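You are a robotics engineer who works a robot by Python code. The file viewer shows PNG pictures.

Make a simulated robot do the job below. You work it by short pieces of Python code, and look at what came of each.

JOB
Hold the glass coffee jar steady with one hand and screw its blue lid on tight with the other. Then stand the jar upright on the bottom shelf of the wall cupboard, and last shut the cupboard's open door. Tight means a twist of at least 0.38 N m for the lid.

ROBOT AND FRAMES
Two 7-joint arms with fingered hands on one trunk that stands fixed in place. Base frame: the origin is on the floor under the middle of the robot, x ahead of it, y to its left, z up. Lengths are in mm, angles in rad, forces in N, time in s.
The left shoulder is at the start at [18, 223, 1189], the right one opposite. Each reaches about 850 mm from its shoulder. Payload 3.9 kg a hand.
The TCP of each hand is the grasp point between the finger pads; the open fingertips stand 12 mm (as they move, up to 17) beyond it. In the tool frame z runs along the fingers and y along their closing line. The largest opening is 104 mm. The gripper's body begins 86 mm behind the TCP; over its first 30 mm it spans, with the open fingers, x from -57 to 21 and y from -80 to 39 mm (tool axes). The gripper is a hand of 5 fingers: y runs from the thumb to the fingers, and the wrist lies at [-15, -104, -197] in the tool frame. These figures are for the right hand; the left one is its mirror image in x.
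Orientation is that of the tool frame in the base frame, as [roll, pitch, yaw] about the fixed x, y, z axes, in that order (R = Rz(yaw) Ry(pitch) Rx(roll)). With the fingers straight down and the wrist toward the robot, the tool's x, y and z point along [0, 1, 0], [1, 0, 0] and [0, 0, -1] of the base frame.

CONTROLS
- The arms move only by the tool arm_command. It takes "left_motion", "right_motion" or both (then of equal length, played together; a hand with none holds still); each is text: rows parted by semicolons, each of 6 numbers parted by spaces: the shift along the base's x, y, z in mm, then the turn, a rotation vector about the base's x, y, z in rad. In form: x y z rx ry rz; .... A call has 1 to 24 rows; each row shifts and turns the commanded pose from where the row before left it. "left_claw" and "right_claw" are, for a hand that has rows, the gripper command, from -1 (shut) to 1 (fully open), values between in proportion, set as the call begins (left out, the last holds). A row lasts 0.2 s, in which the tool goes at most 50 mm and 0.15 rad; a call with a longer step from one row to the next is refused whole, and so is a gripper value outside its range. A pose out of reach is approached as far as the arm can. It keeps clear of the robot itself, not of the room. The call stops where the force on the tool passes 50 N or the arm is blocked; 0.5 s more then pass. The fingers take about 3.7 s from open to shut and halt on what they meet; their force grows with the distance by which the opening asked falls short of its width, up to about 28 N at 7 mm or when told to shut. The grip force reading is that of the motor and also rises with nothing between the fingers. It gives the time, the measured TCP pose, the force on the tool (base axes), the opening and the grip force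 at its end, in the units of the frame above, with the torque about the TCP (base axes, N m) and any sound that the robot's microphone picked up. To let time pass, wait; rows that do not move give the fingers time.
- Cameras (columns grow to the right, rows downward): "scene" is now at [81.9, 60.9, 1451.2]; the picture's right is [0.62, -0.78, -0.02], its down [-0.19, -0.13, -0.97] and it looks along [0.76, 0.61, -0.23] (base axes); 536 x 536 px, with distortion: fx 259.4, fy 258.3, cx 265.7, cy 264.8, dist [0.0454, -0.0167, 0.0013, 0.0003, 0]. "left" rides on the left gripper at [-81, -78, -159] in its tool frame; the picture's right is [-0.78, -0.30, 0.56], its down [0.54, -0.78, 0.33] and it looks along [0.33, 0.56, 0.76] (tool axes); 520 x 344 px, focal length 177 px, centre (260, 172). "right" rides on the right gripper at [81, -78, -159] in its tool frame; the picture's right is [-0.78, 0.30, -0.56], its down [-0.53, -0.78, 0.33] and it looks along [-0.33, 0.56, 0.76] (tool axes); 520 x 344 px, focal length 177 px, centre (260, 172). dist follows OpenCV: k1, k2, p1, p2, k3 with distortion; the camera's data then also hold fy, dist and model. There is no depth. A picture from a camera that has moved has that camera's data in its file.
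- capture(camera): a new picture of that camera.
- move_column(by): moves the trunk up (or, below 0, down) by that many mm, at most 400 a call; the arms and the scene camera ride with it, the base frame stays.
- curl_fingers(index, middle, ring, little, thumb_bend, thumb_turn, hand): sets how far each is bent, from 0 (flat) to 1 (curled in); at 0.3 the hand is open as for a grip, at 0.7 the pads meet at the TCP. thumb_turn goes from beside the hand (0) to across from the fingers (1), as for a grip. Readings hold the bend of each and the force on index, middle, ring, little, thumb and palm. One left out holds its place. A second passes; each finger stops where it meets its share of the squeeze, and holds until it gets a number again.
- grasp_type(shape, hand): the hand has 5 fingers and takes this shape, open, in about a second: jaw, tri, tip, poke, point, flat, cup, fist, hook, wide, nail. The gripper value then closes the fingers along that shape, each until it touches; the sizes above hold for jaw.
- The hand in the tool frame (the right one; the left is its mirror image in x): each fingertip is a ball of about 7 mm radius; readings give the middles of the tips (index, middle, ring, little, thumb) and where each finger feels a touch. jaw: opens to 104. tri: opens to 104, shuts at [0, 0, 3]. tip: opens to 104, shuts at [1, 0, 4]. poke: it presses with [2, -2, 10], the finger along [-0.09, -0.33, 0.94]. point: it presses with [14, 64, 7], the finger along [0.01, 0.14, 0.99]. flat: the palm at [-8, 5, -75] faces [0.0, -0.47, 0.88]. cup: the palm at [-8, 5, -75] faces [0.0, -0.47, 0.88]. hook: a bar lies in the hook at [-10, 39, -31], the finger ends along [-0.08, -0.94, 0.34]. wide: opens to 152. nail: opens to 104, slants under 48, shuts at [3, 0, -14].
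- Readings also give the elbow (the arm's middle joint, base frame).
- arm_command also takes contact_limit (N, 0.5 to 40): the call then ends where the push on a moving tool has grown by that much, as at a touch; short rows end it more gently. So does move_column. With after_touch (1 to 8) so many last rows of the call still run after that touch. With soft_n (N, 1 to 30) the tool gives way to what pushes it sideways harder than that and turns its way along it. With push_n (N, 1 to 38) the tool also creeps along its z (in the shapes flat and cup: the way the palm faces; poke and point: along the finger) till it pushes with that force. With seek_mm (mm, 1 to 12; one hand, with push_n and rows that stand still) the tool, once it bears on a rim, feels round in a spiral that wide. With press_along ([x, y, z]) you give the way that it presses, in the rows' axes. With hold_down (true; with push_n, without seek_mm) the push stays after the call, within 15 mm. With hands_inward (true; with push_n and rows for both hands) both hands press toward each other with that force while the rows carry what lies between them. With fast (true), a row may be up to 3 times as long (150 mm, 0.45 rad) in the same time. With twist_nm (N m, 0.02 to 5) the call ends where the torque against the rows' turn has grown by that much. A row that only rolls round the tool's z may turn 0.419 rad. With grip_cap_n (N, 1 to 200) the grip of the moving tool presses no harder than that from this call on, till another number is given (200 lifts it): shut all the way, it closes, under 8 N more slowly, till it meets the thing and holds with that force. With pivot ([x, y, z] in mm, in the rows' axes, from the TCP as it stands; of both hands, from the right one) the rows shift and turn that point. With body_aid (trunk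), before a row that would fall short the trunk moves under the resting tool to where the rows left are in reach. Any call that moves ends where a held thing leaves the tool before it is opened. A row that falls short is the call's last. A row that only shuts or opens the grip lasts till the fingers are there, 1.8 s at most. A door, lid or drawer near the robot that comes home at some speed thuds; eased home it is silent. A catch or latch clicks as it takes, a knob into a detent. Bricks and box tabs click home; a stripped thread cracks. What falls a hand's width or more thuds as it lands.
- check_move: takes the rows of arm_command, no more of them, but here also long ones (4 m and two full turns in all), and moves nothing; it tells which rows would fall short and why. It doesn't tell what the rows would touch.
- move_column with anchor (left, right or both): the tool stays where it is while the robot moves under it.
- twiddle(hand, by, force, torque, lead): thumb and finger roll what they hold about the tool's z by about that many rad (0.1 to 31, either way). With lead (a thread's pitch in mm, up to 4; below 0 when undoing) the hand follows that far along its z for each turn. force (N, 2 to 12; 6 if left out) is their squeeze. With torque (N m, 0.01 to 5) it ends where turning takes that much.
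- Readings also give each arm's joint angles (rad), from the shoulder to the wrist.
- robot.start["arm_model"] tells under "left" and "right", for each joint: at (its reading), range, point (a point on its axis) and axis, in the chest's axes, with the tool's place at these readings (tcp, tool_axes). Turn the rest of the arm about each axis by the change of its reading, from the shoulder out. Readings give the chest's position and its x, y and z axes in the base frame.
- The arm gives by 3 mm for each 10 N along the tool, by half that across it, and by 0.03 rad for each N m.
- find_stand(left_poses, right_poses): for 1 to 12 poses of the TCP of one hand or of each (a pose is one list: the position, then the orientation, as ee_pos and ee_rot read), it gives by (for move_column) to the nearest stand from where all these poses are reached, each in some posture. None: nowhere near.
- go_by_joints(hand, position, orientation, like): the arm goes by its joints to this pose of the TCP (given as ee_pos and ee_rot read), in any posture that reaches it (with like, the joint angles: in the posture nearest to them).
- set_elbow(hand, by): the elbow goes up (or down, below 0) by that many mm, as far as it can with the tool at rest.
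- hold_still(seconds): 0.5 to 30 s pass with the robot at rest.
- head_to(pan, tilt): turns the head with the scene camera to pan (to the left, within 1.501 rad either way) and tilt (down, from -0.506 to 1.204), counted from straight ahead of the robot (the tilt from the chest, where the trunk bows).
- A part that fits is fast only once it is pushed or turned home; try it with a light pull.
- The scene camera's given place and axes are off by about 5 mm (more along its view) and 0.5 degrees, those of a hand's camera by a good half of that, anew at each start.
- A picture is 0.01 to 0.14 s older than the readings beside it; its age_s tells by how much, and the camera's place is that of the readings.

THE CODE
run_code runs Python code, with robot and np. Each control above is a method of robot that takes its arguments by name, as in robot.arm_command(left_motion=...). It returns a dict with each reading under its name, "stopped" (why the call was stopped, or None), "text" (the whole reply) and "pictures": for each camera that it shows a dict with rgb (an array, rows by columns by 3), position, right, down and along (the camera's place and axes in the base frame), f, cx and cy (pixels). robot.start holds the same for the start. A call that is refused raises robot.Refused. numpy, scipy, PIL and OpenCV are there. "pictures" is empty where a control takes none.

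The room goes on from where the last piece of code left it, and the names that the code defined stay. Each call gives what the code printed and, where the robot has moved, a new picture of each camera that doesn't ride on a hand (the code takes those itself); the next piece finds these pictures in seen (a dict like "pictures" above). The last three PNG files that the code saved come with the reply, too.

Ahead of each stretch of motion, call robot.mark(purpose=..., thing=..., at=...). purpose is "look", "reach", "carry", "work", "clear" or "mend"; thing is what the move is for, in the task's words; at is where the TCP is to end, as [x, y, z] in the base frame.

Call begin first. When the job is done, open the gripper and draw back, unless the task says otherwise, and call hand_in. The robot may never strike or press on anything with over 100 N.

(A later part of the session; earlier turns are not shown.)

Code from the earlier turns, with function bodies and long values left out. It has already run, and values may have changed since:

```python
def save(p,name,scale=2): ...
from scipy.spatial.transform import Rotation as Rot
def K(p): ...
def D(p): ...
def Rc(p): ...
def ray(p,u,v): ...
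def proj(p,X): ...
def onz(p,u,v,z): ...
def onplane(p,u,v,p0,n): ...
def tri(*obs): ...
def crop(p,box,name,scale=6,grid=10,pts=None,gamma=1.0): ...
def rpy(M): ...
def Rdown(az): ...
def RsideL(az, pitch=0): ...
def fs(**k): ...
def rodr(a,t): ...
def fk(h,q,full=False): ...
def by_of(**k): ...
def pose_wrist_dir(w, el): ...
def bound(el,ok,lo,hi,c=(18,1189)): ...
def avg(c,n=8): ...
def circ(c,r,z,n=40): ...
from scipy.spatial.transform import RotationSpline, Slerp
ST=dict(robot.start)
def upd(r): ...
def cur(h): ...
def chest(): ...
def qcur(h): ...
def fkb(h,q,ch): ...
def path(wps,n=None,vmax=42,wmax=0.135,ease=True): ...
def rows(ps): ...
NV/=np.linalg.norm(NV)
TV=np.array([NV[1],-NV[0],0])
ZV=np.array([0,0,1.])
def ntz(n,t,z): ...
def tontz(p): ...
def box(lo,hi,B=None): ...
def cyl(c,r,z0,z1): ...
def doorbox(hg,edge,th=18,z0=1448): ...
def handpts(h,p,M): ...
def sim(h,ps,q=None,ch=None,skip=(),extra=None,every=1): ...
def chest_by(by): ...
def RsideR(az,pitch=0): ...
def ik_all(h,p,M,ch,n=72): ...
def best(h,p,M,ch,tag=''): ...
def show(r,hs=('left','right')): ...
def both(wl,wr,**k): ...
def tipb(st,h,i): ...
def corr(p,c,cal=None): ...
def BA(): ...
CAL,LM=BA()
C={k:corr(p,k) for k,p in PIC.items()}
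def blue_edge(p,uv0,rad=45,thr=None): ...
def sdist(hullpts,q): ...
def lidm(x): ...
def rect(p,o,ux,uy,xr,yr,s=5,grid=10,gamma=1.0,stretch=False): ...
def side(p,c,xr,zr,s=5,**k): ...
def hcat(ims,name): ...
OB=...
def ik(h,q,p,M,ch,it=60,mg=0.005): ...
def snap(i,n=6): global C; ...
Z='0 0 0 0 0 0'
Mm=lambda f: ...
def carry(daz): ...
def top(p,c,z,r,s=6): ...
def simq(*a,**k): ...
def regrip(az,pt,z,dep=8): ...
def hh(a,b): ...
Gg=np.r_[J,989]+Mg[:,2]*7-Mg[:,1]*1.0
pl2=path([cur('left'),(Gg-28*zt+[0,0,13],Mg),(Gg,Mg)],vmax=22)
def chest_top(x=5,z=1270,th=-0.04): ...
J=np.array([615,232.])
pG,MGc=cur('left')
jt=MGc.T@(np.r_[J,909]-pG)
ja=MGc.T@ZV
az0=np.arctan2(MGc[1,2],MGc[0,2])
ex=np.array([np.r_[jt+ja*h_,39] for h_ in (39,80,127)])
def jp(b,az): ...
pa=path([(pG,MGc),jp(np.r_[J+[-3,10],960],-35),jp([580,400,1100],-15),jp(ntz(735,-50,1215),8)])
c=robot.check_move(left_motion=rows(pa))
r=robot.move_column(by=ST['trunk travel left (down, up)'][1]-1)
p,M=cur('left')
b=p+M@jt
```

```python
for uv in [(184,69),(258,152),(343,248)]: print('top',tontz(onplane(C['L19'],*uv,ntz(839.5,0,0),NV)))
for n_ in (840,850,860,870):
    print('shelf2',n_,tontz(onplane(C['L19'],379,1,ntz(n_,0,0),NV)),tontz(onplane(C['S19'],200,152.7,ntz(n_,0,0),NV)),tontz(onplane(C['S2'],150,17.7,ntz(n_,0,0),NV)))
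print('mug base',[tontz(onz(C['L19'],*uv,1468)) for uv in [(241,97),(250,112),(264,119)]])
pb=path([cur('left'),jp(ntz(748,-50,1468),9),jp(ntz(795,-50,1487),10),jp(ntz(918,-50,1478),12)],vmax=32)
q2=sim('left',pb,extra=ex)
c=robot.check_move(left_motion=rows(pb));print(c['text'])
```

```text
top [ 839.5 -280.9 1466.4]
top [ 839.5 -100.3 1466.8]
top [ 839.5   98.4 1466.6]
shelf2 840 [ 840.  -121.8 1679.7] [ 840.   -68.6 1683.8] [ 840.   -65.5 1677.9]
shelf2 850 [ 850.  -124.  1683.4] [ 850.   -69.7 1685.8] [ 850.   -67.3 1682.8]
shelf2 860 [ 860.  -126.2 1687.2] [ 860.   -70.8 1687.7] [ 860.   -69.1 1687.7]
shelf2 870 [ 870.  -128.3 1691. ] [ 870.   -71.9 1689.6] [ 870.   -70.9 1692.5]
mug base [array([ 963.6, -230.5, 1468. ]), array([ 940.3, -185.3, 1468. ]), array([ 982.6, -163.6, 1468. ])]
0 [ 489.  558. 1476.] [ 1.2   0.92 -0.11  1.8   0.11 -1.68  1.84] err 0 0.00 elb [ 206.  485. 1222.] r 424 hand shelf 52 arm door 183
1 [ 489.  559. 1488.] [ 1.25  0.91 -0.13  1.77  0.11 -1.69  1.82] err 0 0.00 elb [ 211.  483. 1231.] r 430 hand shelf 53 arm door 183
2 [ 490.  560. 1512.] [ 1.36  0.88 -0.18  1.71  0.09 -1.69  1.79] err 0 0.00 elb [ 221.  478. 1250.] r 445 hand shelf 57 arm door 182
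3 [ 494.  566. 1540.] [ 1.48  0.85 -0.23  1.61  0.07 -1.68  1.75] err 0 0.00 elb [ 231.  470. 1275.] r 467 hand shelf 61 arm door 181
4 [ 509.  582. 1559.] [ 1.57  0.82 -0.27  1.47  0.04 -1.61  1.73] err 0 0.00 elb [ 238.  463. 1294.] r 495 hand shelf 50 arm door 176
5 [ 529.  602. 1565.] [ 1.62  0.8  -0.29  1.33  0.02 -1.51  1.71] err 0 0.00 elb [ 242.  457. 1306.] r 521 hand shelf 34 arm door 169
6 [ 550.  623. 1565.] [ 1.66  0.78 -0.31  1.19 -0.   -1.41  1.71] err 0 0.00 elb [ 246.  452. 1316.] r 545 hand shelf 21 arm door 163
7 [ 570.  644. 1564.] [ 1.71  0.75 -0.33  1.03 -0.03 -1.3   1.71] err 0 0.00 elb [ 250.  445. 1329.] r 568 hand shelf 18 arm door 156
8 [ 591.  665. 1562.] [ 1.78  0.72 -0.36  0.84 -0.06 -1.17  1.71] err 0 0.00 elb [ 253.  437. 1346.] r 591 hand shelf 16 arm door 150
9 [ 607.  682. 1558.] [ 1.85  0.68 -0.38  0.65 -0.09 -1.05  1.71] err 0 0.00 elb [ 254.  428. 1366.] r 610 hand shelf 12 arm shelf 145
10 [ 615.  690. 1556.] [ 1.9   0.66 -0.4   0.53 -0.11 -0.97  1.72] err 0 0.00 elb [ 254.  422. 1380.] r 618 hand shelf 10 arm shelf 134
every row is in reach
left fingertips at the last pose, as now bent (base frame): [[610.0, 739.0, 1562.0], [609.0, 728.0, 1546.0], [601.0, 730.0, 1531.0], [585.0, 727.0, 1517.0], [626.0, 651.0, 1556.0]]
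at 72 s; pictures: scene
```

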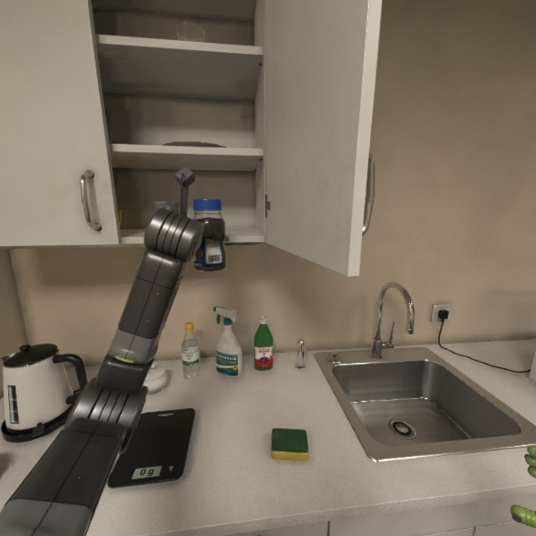

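```python
pb=path([cur('left'),jp(ntz(748,-50,1468),9),jp(ntz(795,-50,1488),10),jp(ntz(915,-50,1478),12)],vmax=32)
r=robot.arm_command(left_motion=rows(pb));show(r,['left']);print(pb[-1][0],r.get('left_touch'),ST['chest position'])
snap(20)
p,M=cur('left');b=p+M@jt;print(tontz(b),M@ja)
save(C['L20'],'a.png');hcat([side(C[k],b[:2],(-55,55),(1450,1660),4) for k in ['L20','S20']],'b.png')
```

```text
t 75.0 stopped None
left ee_pos=[612.4, 688.7, 1558.9] ee_rot=[3.131, 1.386, -2.943] contact_force=[0.8, 1.3, -5.4] moment=[-0.01, -0.05, -0.01] width=69.6 gripper_force=23.9 finger forces=[13.0, 7.7, 4.1, 0.3, 24.8, 0.0] joint angles=[1.888, 0.661, -0.351, 0.569, -0.138, -0.99, 1.698] elbow=[253.6, 419.0, 1378.3]
  > left joints allow a turn about the tool's z of: [1.047, -0.175]
  > stops so far: 1
[ 613.19285334  687.77287581 1556.        ] [[-6.6, 37.2, -24.9], [11.4, 35.4, 3.2], [28.2, 38.1, 0.2], None, [-0.3, -36.5, -4.0]] [-27.7, 2.9, 1276.6]
[ 915.7  -51.1 1480.9] [-0.00643022 -0.00346893  0.99997331]
side ux [ 0.668 -0.744  0.   ] cam [ 493.  586. 1663.]
side ux [ 0.765 -0.644  0.   ] cam [  80.   62. 1541.]
at 75 s; pictures: scene, a.png, b.png
```

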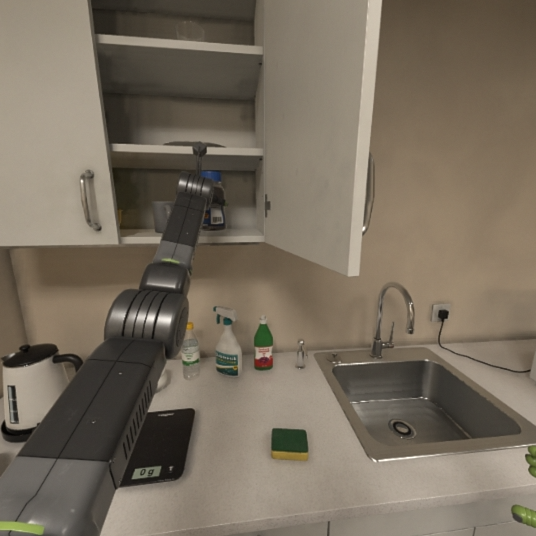

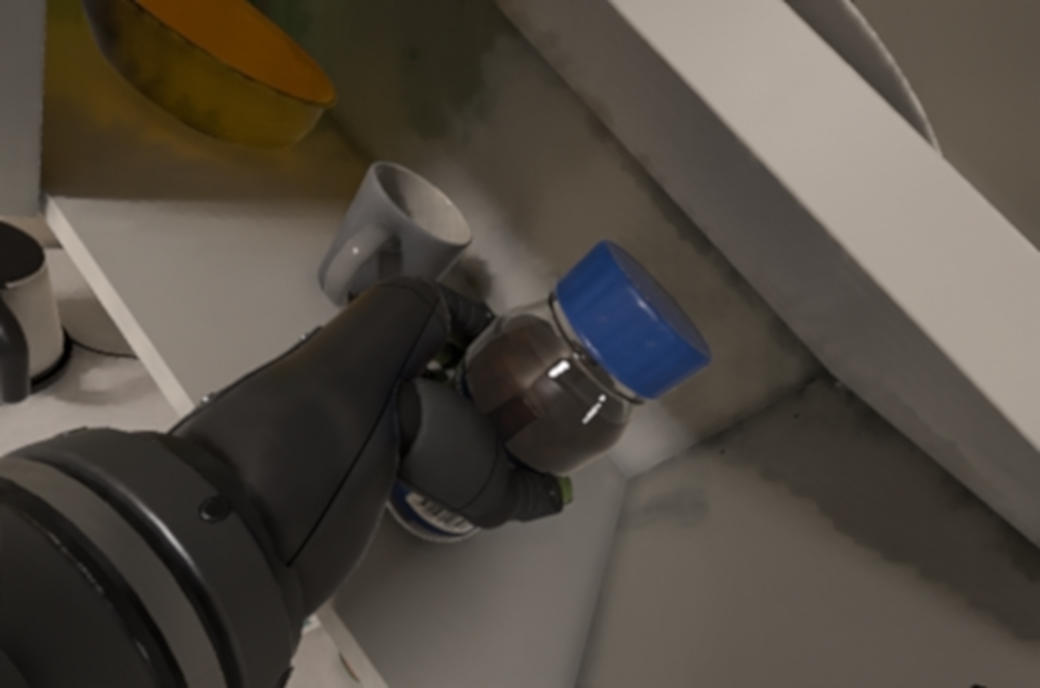

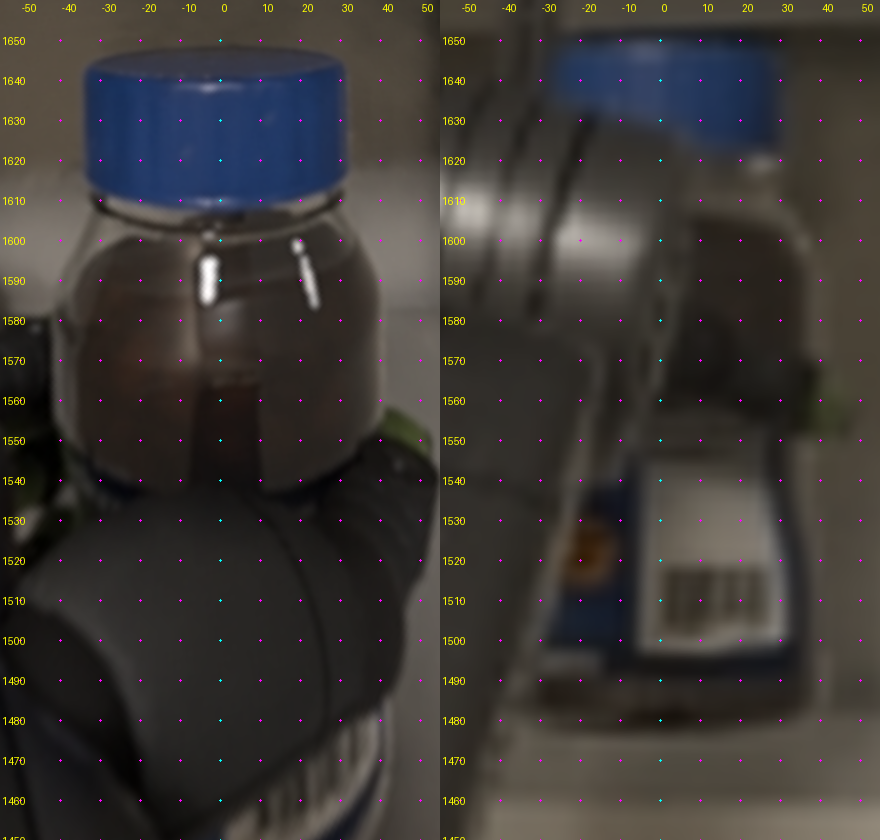

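```python
r=robot.arm_command(left_motion='; '.join(['1.2 1.2 -4.5 -0.001 0.004 0']*2+['0 0 -1.5 0 0 0']*9),contact_limit=4.5);show(r,['left'])
p,M=cur('left');b=p+M@jt;print(tontz(b),M@ja)
snap(21);hcat([side(C[k],b[:2],(-55,55),(1440,1660),4) for k in ['L21','S21']],'b.png')
```

```text
t 76.8 stopped stopped in row 7 (left hand): the force on the tool changed by as much as was asked; the commanded pose now lies on the row's line, as far along as the tool got
left ee_pos=[615.4, 690.2, 1545.1] ee_rot=[-3.131, 1.376, -2.92] contact_force=[-0.6, -0.4, -1.1] moment=[0.06, -0.01, 0.04] width=70.0 gripper_force=24.1 finger forces=[12.3, 7.2, 3.8, 0.2, 23.4, 0.1] joint angles=[1.855, 0.672, -0.34, 0.59, -0.131, -0.991, 1.702] elbow=[254.6, 422.0, 1367.4]
  > left joints allow a turn about the tool's z of: [1.047, -0.175]
  > stops so far: 1
  > stopped in row 7 (left hand): the force on the tool changed by as much as was asked; the commanded pose now lies on the row's line, as far along as the tool got
[ 918.   -50.1 1467.1] [0.00251681 0.00252099 0.99999366]
side ux [ 0.674 -0.738  0.   ] cam [ 497.  587. 1653.]
side ux [ 0.764 -0.645  0.   ] cam [  79.   61. 1541.]
at 77 s; pictures: scene, b.png
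```

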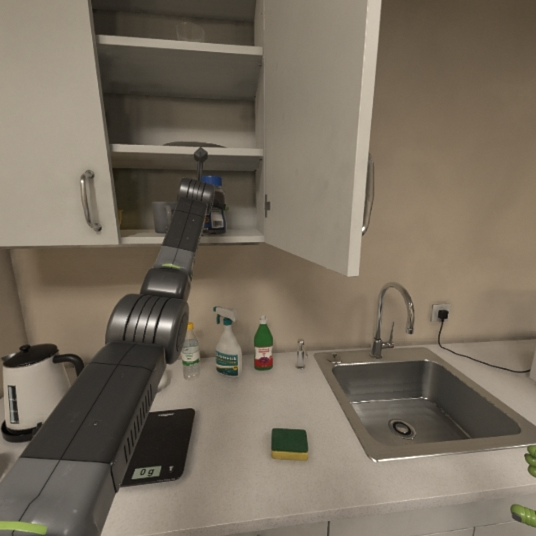

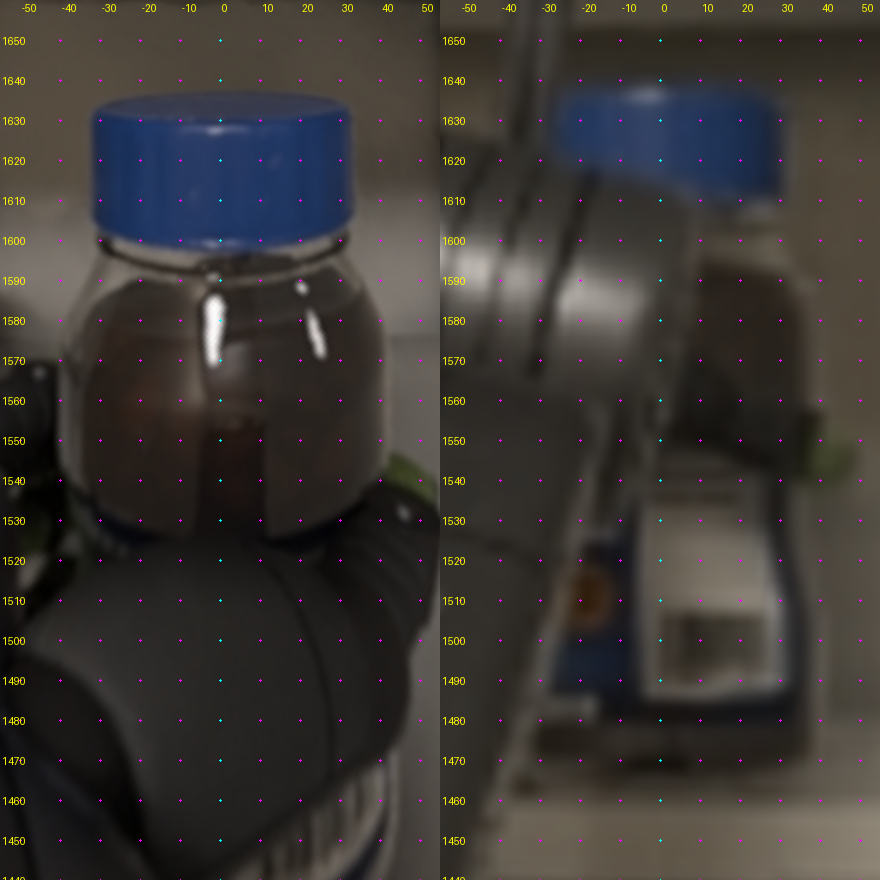

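```python
JS=b.copy();OB['jar']=cyl(JS[:2],39,1468,1634)
HG=ntz(820,114,0)
def doorframe(th):
    u=-np.sin(th)*NV-np.cos(th)*TV;o=-np.cos(th)*NV+np.sin(th)*TV;return u,o
def doorf(th,handle=False):
    u,o=doorframe(th);B=np.array([u,o,ZV]);c=B@HG
    return box(c+[335,0,1478],c+[375,42,1650],B) if handle else box(c+[0,-18,1451],c+[398,0,2150],B)
d=LM['door_out']-HG;TH0=np.arctan2(-d@NV,-d@TV);print(np.degrees(TH0),np.linalg.norm(d[:2]))
print('door now',tontz(onz(C['S19'],358.5,275,1451.9)))
OB['door']=doorf(TH0);OB['handle']=doorf(TH0,True)
def Rhand(az,el,roll=0):
    return (Rot.from_euler('z',np.radians(az))*Rot.from_euler('y',-np.radians(el))*Rot.from_euler('x',np.radians(roll))).as_matrix()@RsideL(-0.646)
CP=np.array([11,62,-5.])
def doorpose(th,M_,rho=250,z=1505,gap=0):
    u,o=doorframe(th);p_=HG+rho*u+z*ZV+40*o-M_@CP;f=doorf(th)
    for _ in range(15):
        X,r_=handpts('left',p_,M_);dd=f(X)-r_;p_=p_-o*(dd.min()-gap)
    return p_,M_,dd.argmin(),X[dd.argmin()][2]
def Md(th):
    f=1-th/TH0;return Rhand(52-12*f,48-10*f)
p,M=cur('left');zt=M[:,2].copy();zt[2]=0;zt/=np.linalg.norm(zt)
D0=doorpose(TH0,Md(TH0),gap=22);u0,o0=doorframe(TH0)
sl=Slerp([0,1],Rot.from_matrix([M,D0[1]]))
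wout=[(p,M),(p-65*zt+[0,0,4],M),(ntz(770,-70,1525),sl(.12).as_matrix()),(ntz(690,-25,1405),sl(.5).as_matrix()),(ntz(620,110,1375),sl(.85).as_matrix()),(np.r_[(D0[0]+8*o0)[:2],1395],D0[1]),D0[:2]]
po=path(wout,vmax=38);print(len(po),tontz(D0[0]))
q=sim('left',po)
print([round(hh(a,cur('right'))) for a in po])
for th in np.radians([99,85,70,55,40,25,10,0]):
    dp=doorpose(th,Md(th));OB['door']=doorf(th);OB['handle']=doorf(th,True);print(round(np.degrees(th)),dp[2],round(dp[3]),end=' ');q=sim('left',[dp[:2]],q,skip=['door'])
OB['door']=doorf(TH0);OB['handle']=doorf(TH0,True)
print(robot.check_move(left_motion=rows(po))['text'])
```

```text
99.65176459130387 398.0863294208452
door now [ 427.9  180.9 1451.9]
23 [ 559.4  271.2 1487.6]
0 [ 615.  690. 1545.] [ 1.85  0.67 -0.34  0.59 -0.13 -0.99  1.71] err 0 0.00 elb [ 258.  423. 1365.] r 614 hand jar 11 arm shelf 128
1 [ 601.  689. 1547.] [ 1.8   0.71 -0.32  0.71 -0.1  -1.06  1.69] err 0 0.00 elb [ 255.  432. 1352.] r 604 hand jar 10 arm shelf 138
2 [ 572.  684. 1549.] [ 1.71  0.77 -0.28  0.92 -0.05 -1.19  1.66] err 0 0.00 elb [ 247.  447. 1329.] r 582 hand mugh 12 arm shelf 160
3 [ 538.  668. 1548.] [ 1.6   0.83 -0.23  1.16 -0.   -1.32  1.67] err 0 0.00 elb [ 236.  463. 1301.] r 549 hand mugh 25 arm shelf 188
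4 [ 514.  641. 1541.] [ 1.47  0.88 -0.18  1.39  0.02 -1.41  1.72] err 0 0.00 elb [ 225.  474. 1273.] r 510 hand shelf 28 arm door 193
5 [ 496.  610. 1531.] [ 1.35  0.9  -0.14  1.59  0.02 -1.49  1.78] err 0 0.00 elb [ 216.  480. 1250.] r 471 hand shelf 37 arm door 190
6 [ 484.  582. 1511.] [ 1.17  0.93 -0.08  1.78 -0.01 -1.49  1.87] err 0 0.00 elb [ 201.  486. 1217.] r 429 hand shelf 47 arm door 184
7 [ 477.  563. 1480.] [ 0.94  0.95  0.    1.93 -0.07 -1.44  1.98] err 0 0.00 elb [ 177.  491. 1180.] r 392 hand shelf 60 arm door 179
8 [ 471.  545. 1448.] [ 0.72  0.94  0.08  2.04 -0.18 -1.36  2.09] err 0 0.00 elb [ 154.  489. 1145.] r 364 hand shelf 75 arm door 180
9 [ 467.  525. 1417.] [ 0.54  0.89  0.11  2.12 -0.34 -1.28  2.2 ] err 0 0.00 elb [ 135.  480. 1111.] r 343 hand shelf 93 arm counter 161
10 [ 468.  493. 1399.] [ 0.46  0.82  0.07  2.16 -0.56 -1.21  2.29] err 0 0.00 elb [ 129.  463. 1084.] r 332 hand door 100 arm counter 145
11 [ 477.  459. 1388.] [ 0.46  0.74 -0.03  2.16 -0.76 -1.17  2.37] err 0 0.00 elb [ 137.  444. 1067.] r 334 hand door 90 arm counter 135
12 [ 489.  425. 1381.] [ 0.48  0.66 -0.14  2.11 -0.95 -1.14  2.44] err 0 0.00 elb [ 149.  424. 1054.] r 345 hand door 85 arm counter 129
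13 [ 503.  391. 1376.] [ 0.52  0.6  -0.24  2.05 -1.14 -1.12  2.52] err 0 0.00 elb [ 164.  404. 1047.] r 362 hand door 87 arm counter 126
14 [ 517.  356. 1375.] [ 0.56  0.53 -0.33  1.97 -1.29 -1.12  2.59] err 0 0.00 elb [ 181.  384. 1044.] r 381 hand door 63 arm counter 125
15 [ 532.  323. 1376.] [ 0.62  0.46 -0.4   1.91 -1.38 -1.13  2.61] err 0 0.00 elb [ 201.  362. 1045.] r 398 hand door 42 arm counter 127
16 [ 548.  289. 1378.] [ 0.68  0.38 -0.47  1.82 -1.46 -1.15  2.63] err 0 0.00 elb [ 220.  338. 1049.] r 418 hand door 33 arm counter 132
17 [ 565.  256. 1381.] [ 0.75  0.31 -0.53  1.73 -1.53 -1.17  2.65] err 0 0.00 elb [ 238.  315. 1056.] r 440 hand door 36 arm counter 140
18 [ 582.  224. 1386.] [ 0.81  0.24 -0.58  1.61 -1.6  -1.19  2.69] err 0 0.00 elb [ 256.  292. 1067.] r 465 hand door 48 arm counter 150
19 [ 592.  203. 1406.] [ 0.88  0.2  -0.61  1.53 -1.64 -1.19  2.71] err 0 0.00 elb [ 272.  279. 1083.] r 482 hand door 50 arm counter 162
20 [ 591.  205. 1443.] [ 0.94  0.19 -0.58  1.55 -1.58 -1.14  2.63] err 0 0.00 elb [ 284.  276. 1099.] r 478 hand door 32 arm door 155
21 [ 588.  207. 1473.] [ 0.99  0.18 -0.55  1.56 -1.54 -1.11  2.57] err 0 0.00 elb [ 292.  273. 1112.] r 476 hand handle 23 arm door 127
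22 [ 586.  208. 1488.] [ 1.01  0.18 -0.54  1.57 -1.52 -1.1   2.54] err 0 0.00 elb [ 296.  272. 1119.] r 474 hand handle 20 arm door 113
[612, 613, 611, 598, 570, 538, 497, 459, 426, 393, 356, 319, 283, 249, 216, 181, 148, 116, 88, 79, 93, 110, 120]
99 8 1476 0 [ 565.  222. 1488.] [ 0.97  0.22 -0.51  1.68 -1.48 -1.08  2.48] err 0 0.00 elb [ 287.  284. 1107.] r 451 hand handle 20 arm door 105
85 9 1460 0 [ 506.  262. 1488.] [ 0.85  0.31 -0.42  1.97 -1.3  -1.06  2.31] err 0 0.00 elb [ 261.  317. 1083.] r 382 hand handle 15 arm door 112
70 7 1455 0 [ 461.  313. 1489.] [ 0.76  0.44 -0.28  2.17 -1.09 -1.05  2.21] err 0 0.00 elb [ 231.  359. 1072.] r 330 hand handle 13 arm door 129
55 7 1455 0 [ 432.  375. 1490.] [ 0.65  0.61 -0.08  2.27 -0.85 -1.02  2.22] err 0 0.00 elb [ 191.  409. 1072.] r 303 hand handle 15 arm counter 132
40 7 1455 0 [ 420.  444. 1491.] [ 0.51  0.75  0.15  2.24 -0.65 -0.92  2.3 ] err 0 0.00 elb [ 146.  450. 1079.] r 311 hand handle 20 arm counter 140
25 3 1471 0 [ 427.  508. 1492.] [ 0.43  0.84  0.32  2.11 -0.51 -0.76  2.38] err 0 0.00 elb [ 118.  473. 1090.] r 347 hand handle 30 arm counter 150
10 2 1494 0 [ 449.  568. 1493.] [ 0.45  0.9   0.36  1.9  -0.45 -0.59  2.44] err 0 0.00 elb [ 115.  485. 1106.] r 399 hand handle 43 arm counter 161
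0 2 1493 0 [ 472.  603. 1493.] [ 0.52  0.93  0.33  1.74 -0.44 -0.48  2.47] err 0 0.00 elb [ 124.  491. 1120.] r 438 hand shelf 22 arm counter 170
every row is in reach
left fingertips at the last pose, as now bent (base frame): [[568.0, 244.0, 1518.0], [579.0, 245.0, 1501.0], [582.0, 257.0, 1489.0], [579.0, 266.0, 1473.0], [602.0, 175.0, 1473.0]]
at 77 s; pictures: scene
```

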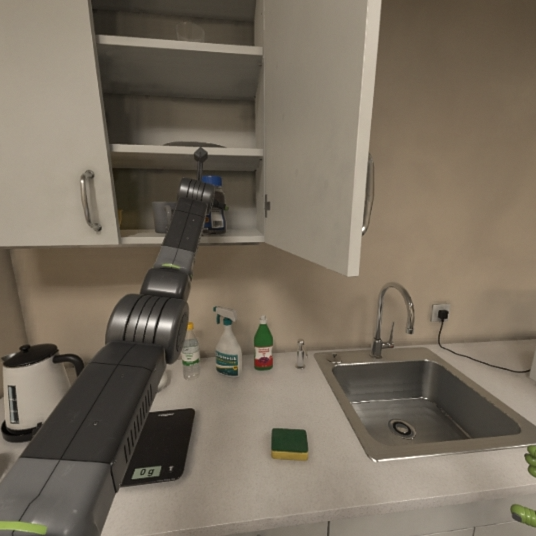

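```python
mh,e=tri((C['L19'],269,89),(C['S1'],159.5,178),(C['L20'],177,127));print(tontz(mh),e)
OB['mugh']=cyl(mh[:2],14,1468,1560)
def Md(th):
    f=1-th/TH0;return Rhand(52-30*f,48-10*f,-8-8*f)
RHO=228;ZC=1515
D0=doorpose(TH0,Md(TH0),RHO,ZC,gap=20)
sl=Slerp([0,1],Rot.from_matrix([M,D0[1]]))
zt2=Rot.from_euler('z',np.radians(12)).apply(zt)
wout=[(p,M),(p-65*zt2+[0,0,4],M),(ntz(770,-60,1525),sl(.12).as_matrix()),(ntz(700,-20,1405),sl(.5).as_matrix()),(ntz(635,110,1370),sl(.85).as_matrix()),(np.r_[(D0[0]+5*o0)[:2],1392],D0[1]),D0[:2]]
po=path(wout,vmax=38);print(len(po),tontz(D0[0]))
q=sim('left',po)
print([round(hh(a,cur('right'))) for a in po])
for th in np.radians([99,85,70,55,40,25,10,0]):
    dp=doorpose(th,Md(th),RHO,ZC);OB['door']=doorf(th);OB['handle']=doorf(th,True);print(round(np.degrees(th)),dp[2],round(dp[3]),end=' ');q=sim('left',[dp[:2]],q,skip=['door'])
OB['door']=doorf(TH0);OB['handle']=doorf(TH0,True)
print(robot.check_move(left_motion=rows(po))['text'])
```

```text
[ 926.  -181.8 1528.1] [1.7, 2.3, 2.5]
23 [ 575.6  266.4 1502.4]
0 [ 615.  690. 1545.] [ 1.85  0.67 -0.34  0.59 -0.13 -0.99  1.71] err 0 0.00 elb [ 258.  423. 1365.] r 614 hand jar 11 arm shelf 128
1 [ 601.  686. 1547.] [ 1.79  0.71 -0.32  0.73 -0.1  -1.07  1.69] err 0 0.00 elb [ 256.  432. 1350.] r 603 hand jar 10 arm shelf 140
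2 [ 574.  675. 1549.] [ 1.7   0.76 -0.28  0.94 -0.06 -1.21  1.68] err 0 0.00 elb [ 250.  445. 1327.] r 580 hand jar 14 arm door 163
3 [ 544.  654. 1548.] [ 1.59  0.81 -0.24  1.18 -0.02 -1.34  1.69] err 0 0.00 elb [ 241.  459. 1300.] r 545 hand jar 29 arm door 176
4 [ 520.  628. 1541.] [ 1.46  0.86 -0.19  1.41  0.   -1.43  1.74] err 0 0.00 elb [ 231.  469. 1272.] r 506 hand shelf 29 arm door 181
5 [ 501.  598. 1529.] [ 1.34  0.88 -0.15  1.61  0.01 -1.5   1.8 ] err 0 0.00 elb [ 221.  476. 1247.] r 467 hand shelf 37 arm door 181
6 [ 491.  573. 1506.] [ 1.14  0.91 -0.08  1.79 -0.03 -1.47  1.91] err 0 0.00 elb [ 203.  482. 1209.] r 425 hand shelf 45 arm door 175
7 [ 485.  556. 1474.] [ 0.91  0.93  0.01  1.93 -0.1  -1.4   2.03] err 0 0.00 elb [ 180.  486. 1170.] r 391 hand shelf 57 arm door 172
8 [ 480.  541. 1441.] [ 0.69  0.9   0.08  2.03 -0.21 -1.31  2.15] err 0 0.00 elb [ 156.  482. 1133.] r 366 hand shelf 70 arm counter 176
9 [ 477.  521. 1411.] [ 0.52  0.84  0.11  2.1  -0.39 -1.2   2.27] err 0 0.00 elb [ 138.  469. 1097.] r 349 hand shelf 89 arm counter 152
10 [ 481.  489. 1394.] [ 0.46  0.75  0.06  2.12 -0.62 -1.12  2.38] err 0 0.00 elb [ 136.  448. 1070.] r 343 hand door 92 arm counter 137
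11 [ 491.  455. 1383.] [ 0.46  0.66 -0.02  2.1  -0.84 -1.07  2.48] err 0 0.00 elb [ 144.  425. 1052.] r 350 hand door 86 arm counter 129
12 [ 504.  422. 1375.] [ 0.48  0.58 -0.11  2.04 -1.04 -1.03  2.58] err 0 0.00 elb [ 156.  403. 1041.] r 364 hand door 85 arm counter 126
13 [ 519.  389. 1370.] [ 0.51  0.52 -0.2   1.96 -1.24 -1.01  2.7 ] err 0 0.00 elb [ 169.  382. 1035.] r 384 hand door 82 arm counter 125
14 [ 533.  355. 1370.] [ 0.56  0.45 -0.28  1.89 -1.38 -1.02  2.77] err 0 0.00 elb [ 187.  363. 1035.] r 401 hand door 60 arm counter 126
15 [ 548.  321. 1372.] [ 0.62  0.39 -0.35  1.82 -1.46 -1.05  2.79] err 0 0.00 elb [ 205.  341. 1038.] r 419 hand door 45 arm counter 130
16 [ 564.  288. 1375.] [ 0.68  0.32 -0.42  1.73 -1.54 -1.07  2.82] err 0 0.00 elb [ 224.  320. 1044.] r 438 hand door 41 arm counter 136
17 [ 580.  256. 1379.] [ 0.75  0.26 -0.47  1.63 -1.62 -1.1   2.86] err 0 0.00 elb [ 242.  298. 1053.] r 461 hand door 48 arm counter 144
18 [ 596.  224. 1387.] [ 0.82  0.2  -0.53  1.52 -1.69 -1.13  2.92] err 0 0.00 elb [ 260.  278. 1068.] r 485 hand door 58 arm counter 156
19 [ 598.  220. 1422.] [ 0.88  0.18 -0.51  1.51 -1.67 -1.1   2.87] err 0 0.00 elb [ 274.  274. 1084.] r 487 hand door 41 arm counter 164
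20 [ 597.  221. 1459.] [ 0.94  0.17 -0.48  1.52 -1.62 -1.05  2.79] err 0 0.00 elb [ 286.  269. 1100.] r 484 hand door 25 arm door 142
21 [ 595.  222. 1488.] [ 1.    0.15 -0.46  1.52 -1.57 -1.02  2.73] err 0 0.00 elb [ 295.  265. 1114.] r 484 hand door 21 arm door 115
22 [ 594.  223. 1502.] [ 1.02  0.15 -0.45  1.52 -1.55 -1.    2.7 ] err 0 0.00 elb [ 299.  263. 1122.] r 484 hand door 20 arm door 102
[612, 610, 603, 586, 559, 527, 485, 449, 417, 385, 349, 313, 278, 245, 213, 180, 148, 119, 95, 101, 116, 133, 142]
99 8 1484 0 [ 575.  236. 1502.] [ 0.98  0.18 -0.42  1.62 -1.51 -0.99  2.64] err 0 0.00 elb [ 291.  273. 1110.] r 463 hand handle 23 arm door 93
85 8 1485 0 [ 516.  271. 1504.] [ 0.86  0.26 -0.32  1.93 -1.27 -0.93  2.47] err 0 0.00 elb [ 265.  302. 1082.] r 393 hand handle 20 arm door 98
70 9 1468 0 [ 467.  323. 1506.] [ 0.76  0.4  -0.17  2.15 -0.96 -0.91  2.36] err 0 0.00 elb [ 235.  349. 1069.] r 336 hand handle 18 arm door 108
55 6 1489 0 [ 437.  379. 1508.] [ 0.66  0.58  0.02  2.24 -0.66 -0.87  2.38] err 0 0.00 elb [ 196.  403. 1071.] r 312 hand handle 19 arm handle 118
40 6 1488 0 [ 422.  440. 1509.] [ 0.53  0.74  0.24  2.21 -0.39 -0.76  2.46] err 0 0.00 elb [ 151.  447. 1079.] r 320 hand handle 26 arm handle 130
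25 6 1488 0 [ 425.  502. 1511.] [ 0.43  0.86  0.41  2.06 -0.18 -0.58  2.53] err 0 0.00 elb [ 116.  478. 1095.] r 358 hand handle 36 arm handle 142
10 6 1488 0 [ 444.  560. 1513.] [ 0.4   0.98  0.44  1.84 -0.02 -0.37  2.58] err 0 0.00 elb [  98.  501. 1122.] r 414 hand handle 45 arm handle 155
0 2 1505 0 [ 462.  593. 1514.] [ 0.44  1.06  0.38  1.67  0.06 -0.24  2.62] err 0 0.00 elb [  94.  514. 1146.] r 453 hand shelf 23 arm handle 166
every row is in reach
left fingertips at the last pose, as now bent (base frame): [[578.0, 263.0, 1529.0], [590.0, 262.0, 1513.0], [595.0, 272.0, 1501.0], [594.0, 280.0, 1484.0], [608.0, 187.0, 1491.0]]
at 77 s; pictures: scene
```

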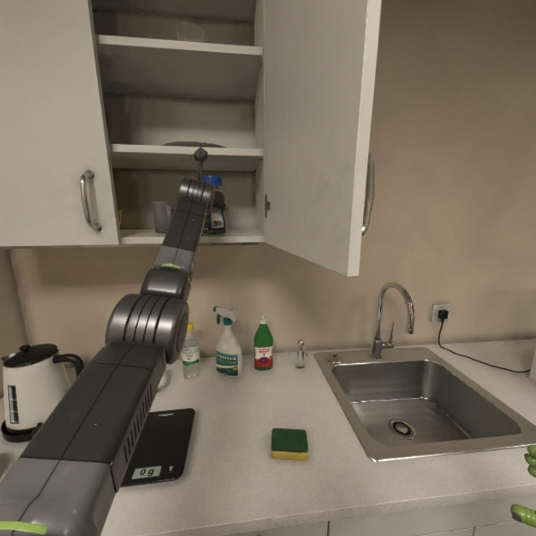

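```python
robot.mark(purpose='clear',thing='glass coffee jar',at=wout[2][0].round().tolist())
r=robot.arm_command(left_motion=Z,left_claw=1);show(r,['left'])
if ST['left_width']>95 and max(ST['left_finger forces'])<1:
    p,M=cur('left');wout[0]=(p,M);wout[1]=(p-65*zt2+[0,0,4],M)
    po=path(wout,vmax=38)
    robot.mark(purpose='reach',thing="cupboard's open door",at=D0[0].round().tolist())
    r=robot.arm_command(left_motion=rows(po));show(r,['left']);print(D0[0])
snap(22)
save(C['L22'],'a.png');crop(C['S22'],(100,120,440,380),'b.png',3,20,gamma=.8)
```

```text
t 78.6 stopped None
left ee_pos=[615.4, 689.8, 1544.9] ee_rot=[-3.122, 1.376, -2.912] contact_force=[0.2, -0.2, 0.0] moment=[0.03, 0.0, -0.04] width=101.3 gripper_force=0.2 finger forces=[0.0, 0.0, 0.0, 0.1, 0.0, 0.1] joint angles=[1.854, 0.67, -0.339, 0.592, -0.131, -0.993, 1.705] elbow=[253.2, 420.6, 1370.1]
  > left joints allow a turn about the tool's z of: [1.047, -0.175]
  > stops so far: 1
t 84.1 stopped None
left ee_pos=[593.8, 220.4, 1502.1] ee_rot=[0.528, 0.726, 0.722] contact_force=[0.6, -0.7, -0.3] moment=[0.02, 0.0, -0.03] width=96.1 gripper_force=0.1 finger forces=[0.0, 0.0, 0.1, 0.0, 0.0, 0.0] joint angles=[1.073, 0.232, -0.569, 1.525, -1.445, -1.105, 2.7] elbow=[304.3, 289.0, 1137.5]
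  > left joints allow a turn about the tool's z of: [5.934, -2.793]
  > stops so far: 1
[ 593.83092607  222.8629084  1502.40942692]
at 85 s; pictures: scene, a.png, b.png
```

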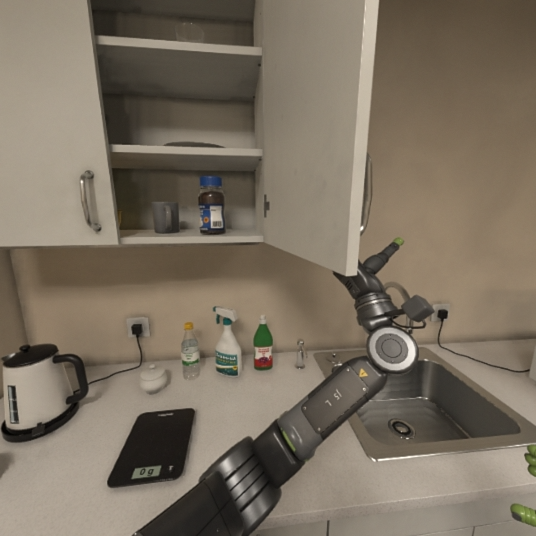

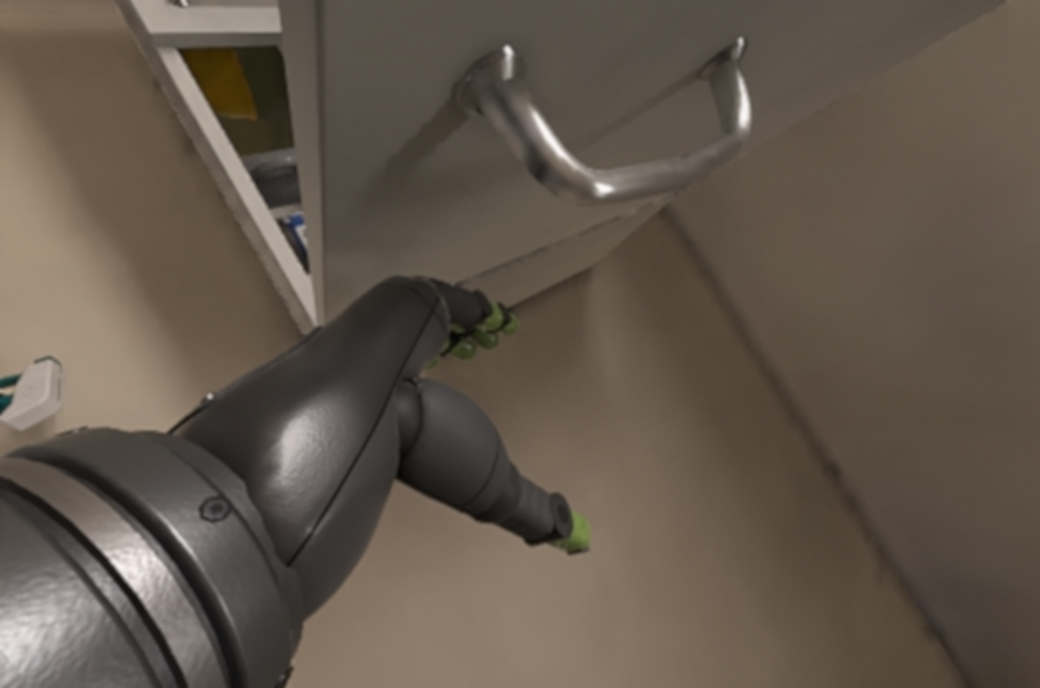

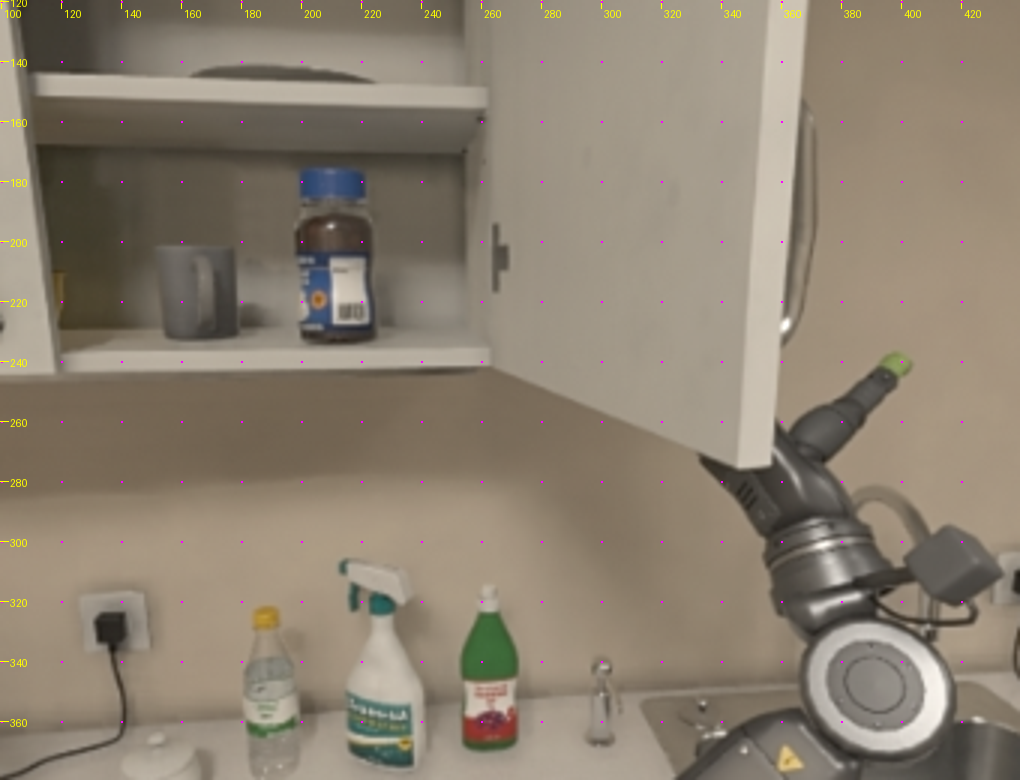

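```python
print('door',tontz(onz(C['S22'],356.3,274.5,1451.9)))
wd=[cur('left')]+[doorpose(th,Md(th),RHO,ZC)[:2] for th in np.radians(np.linspace(96,16,11))]
pd=path(wd,n=24)
c=robot.check_move(left_motion=rows(pd));print(c['text'])
if c['text'].startswith('every'):
    robot.mark(purpose='work',thing="cupboard's open door",at=doorpose(0,Md(0),RHO,ZC)[0].round().tolist())
    r=robot.arm_command(left_motion=rows(pd));show(r,['left']);print(pd[-1][0],r.get('left_touch'))
    snap(23)
    save(C['L23'],'a.png');crop(C['S23'],(40,120,380,380),'b.png',3,20,gamma=.8)
```

```text
door [ 427.4  180.4 1451.9]
every row is in reach
left fingertips at the last pose, as now bent (base frame): [[442.0, 594.0, 1533.0], [454.0, 596.0, 1521.0], [463.0, 599.0, 1506.0], [459.0, 601.0, 1483.0], [424.0, 482.0, 1500.0]]
t 92.8 stopped None
left ee_pos=[433.0, 540.4, 1512.1] ee_rot=[0.341, 0.842, 0.076] contact_force=[-0.1, -0.6, 0.5] moment=[0.0, -0.03, 0.02] width=96.2 gripper_force=0.2 finger forces=[0.0, 0.1, 0.1, 0.0, 0.1, 0.0] joint angles=[0.417, 0.923, 0.445, 1.929, -0.065, -0.456, 2.534] elbow=[103.4, 490.7, 1108.6]
  > left joints allow a turn about the tool's z of: [6.283, -2.443]
  > stops so far: 1
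[ 434.18238249  537.71533235 1512.22635148] None
at 94 s; pictures: scene, a.png, b.png
```

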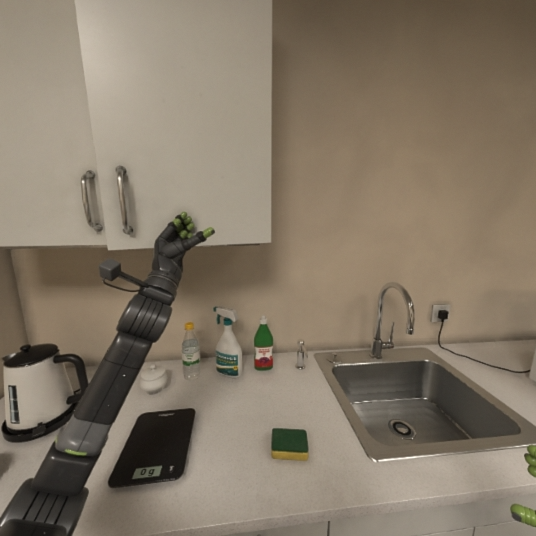

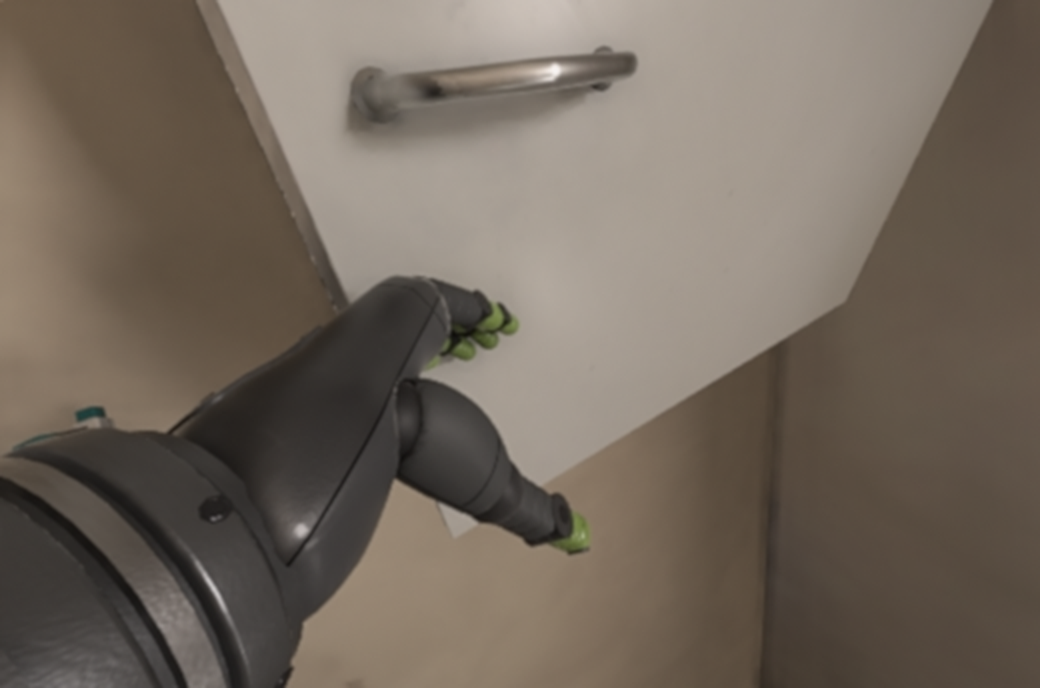

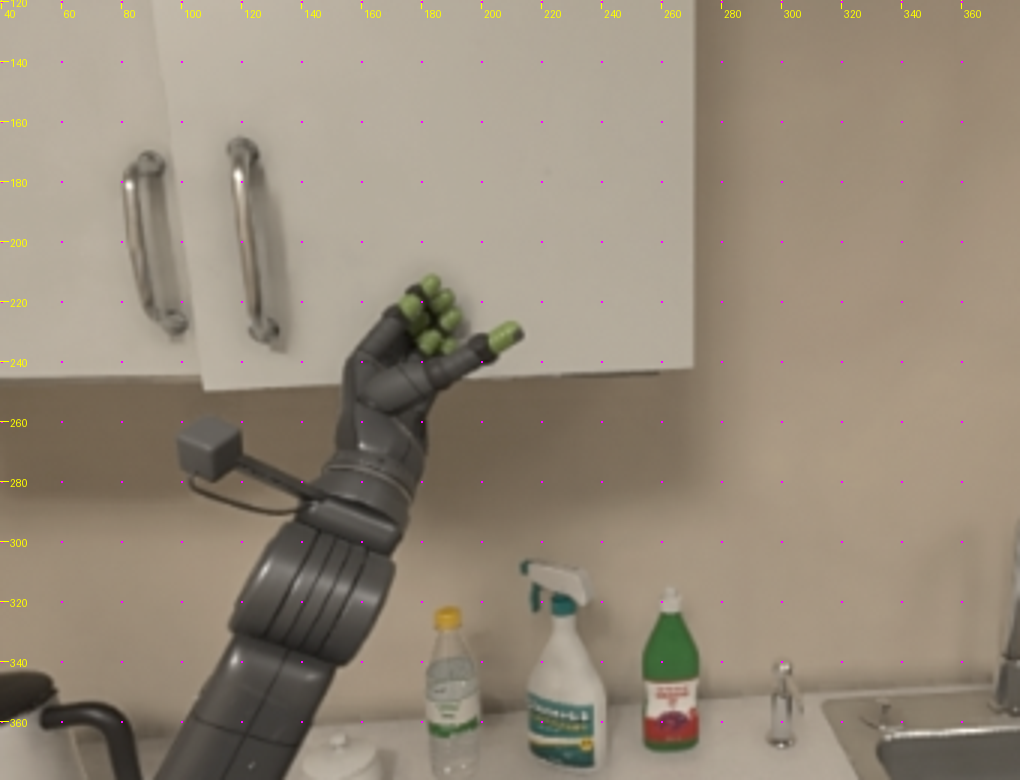

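```python
d=onz(C['S23'],107.3,249.3,1451.5);print(tontz(d))
p,M=cur('left');pe,Me=doorpose(0,Md(np.radians(8)),RHO,ZC)[:2]
pf=path([(p,M),(pe-10*NV,Me)],n=11,ease=False)+[(pe+(k*2-10)*NV,Me) for k in range(1,11)]
r=robot.arm_command(left_motion=rows(pf),contact_limit=6);show(r,['left']);print(tontz(pe),tontz(cur('left')[0]),r.get('left_touch'))
snap(24)
save(C['L24'],'a.png');crop(C['S24'],(40,120,300,300),'b.png',4,20,gamma=.8)
```

```text
[ 722.2 -270.5 1451.5]
t 100.3 stopped stopped in row 21 (left hand): the force on the tool changed by as much as was asked; the commanded pose now lies on the row's line, as far along as the tool got
left ee_pos=[466.0, 590.6, 1514.8] ee_rot=[0.333, 0.847, 0.017] contact_force=[-3.3, -3.2, -0.4] moment=[-0.1, 0.08, 0.05] width=96.1 gripper_force=0.0 finger forces=[0.0, 0.0, 3.6, 1.5, 0.0, 0.0] joint angles=[0.525, 0.998, 0.351, 1.656, 0.026, -0.251, 2.534] elbow=[110.9, 503.0, 1138.3]
  > left joints allow a turn about the tool's z of: [2.094, -2.094]
  > heard: click
  > stops so far: 1
  > stopped in row 21 (left hand): the force on the tool changed by as much as was asked; the commanded pose now lies on the row's line, as far along as the tool got
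[ 747.6  -84.3 1513.2] [ 747.7  -82.8 1514.8] [None, None, [32.6, 64.1, 0.2], [46.3, 62.0, -15.0], None]
at 101 s; pictures: scene, a.png, b.png
```

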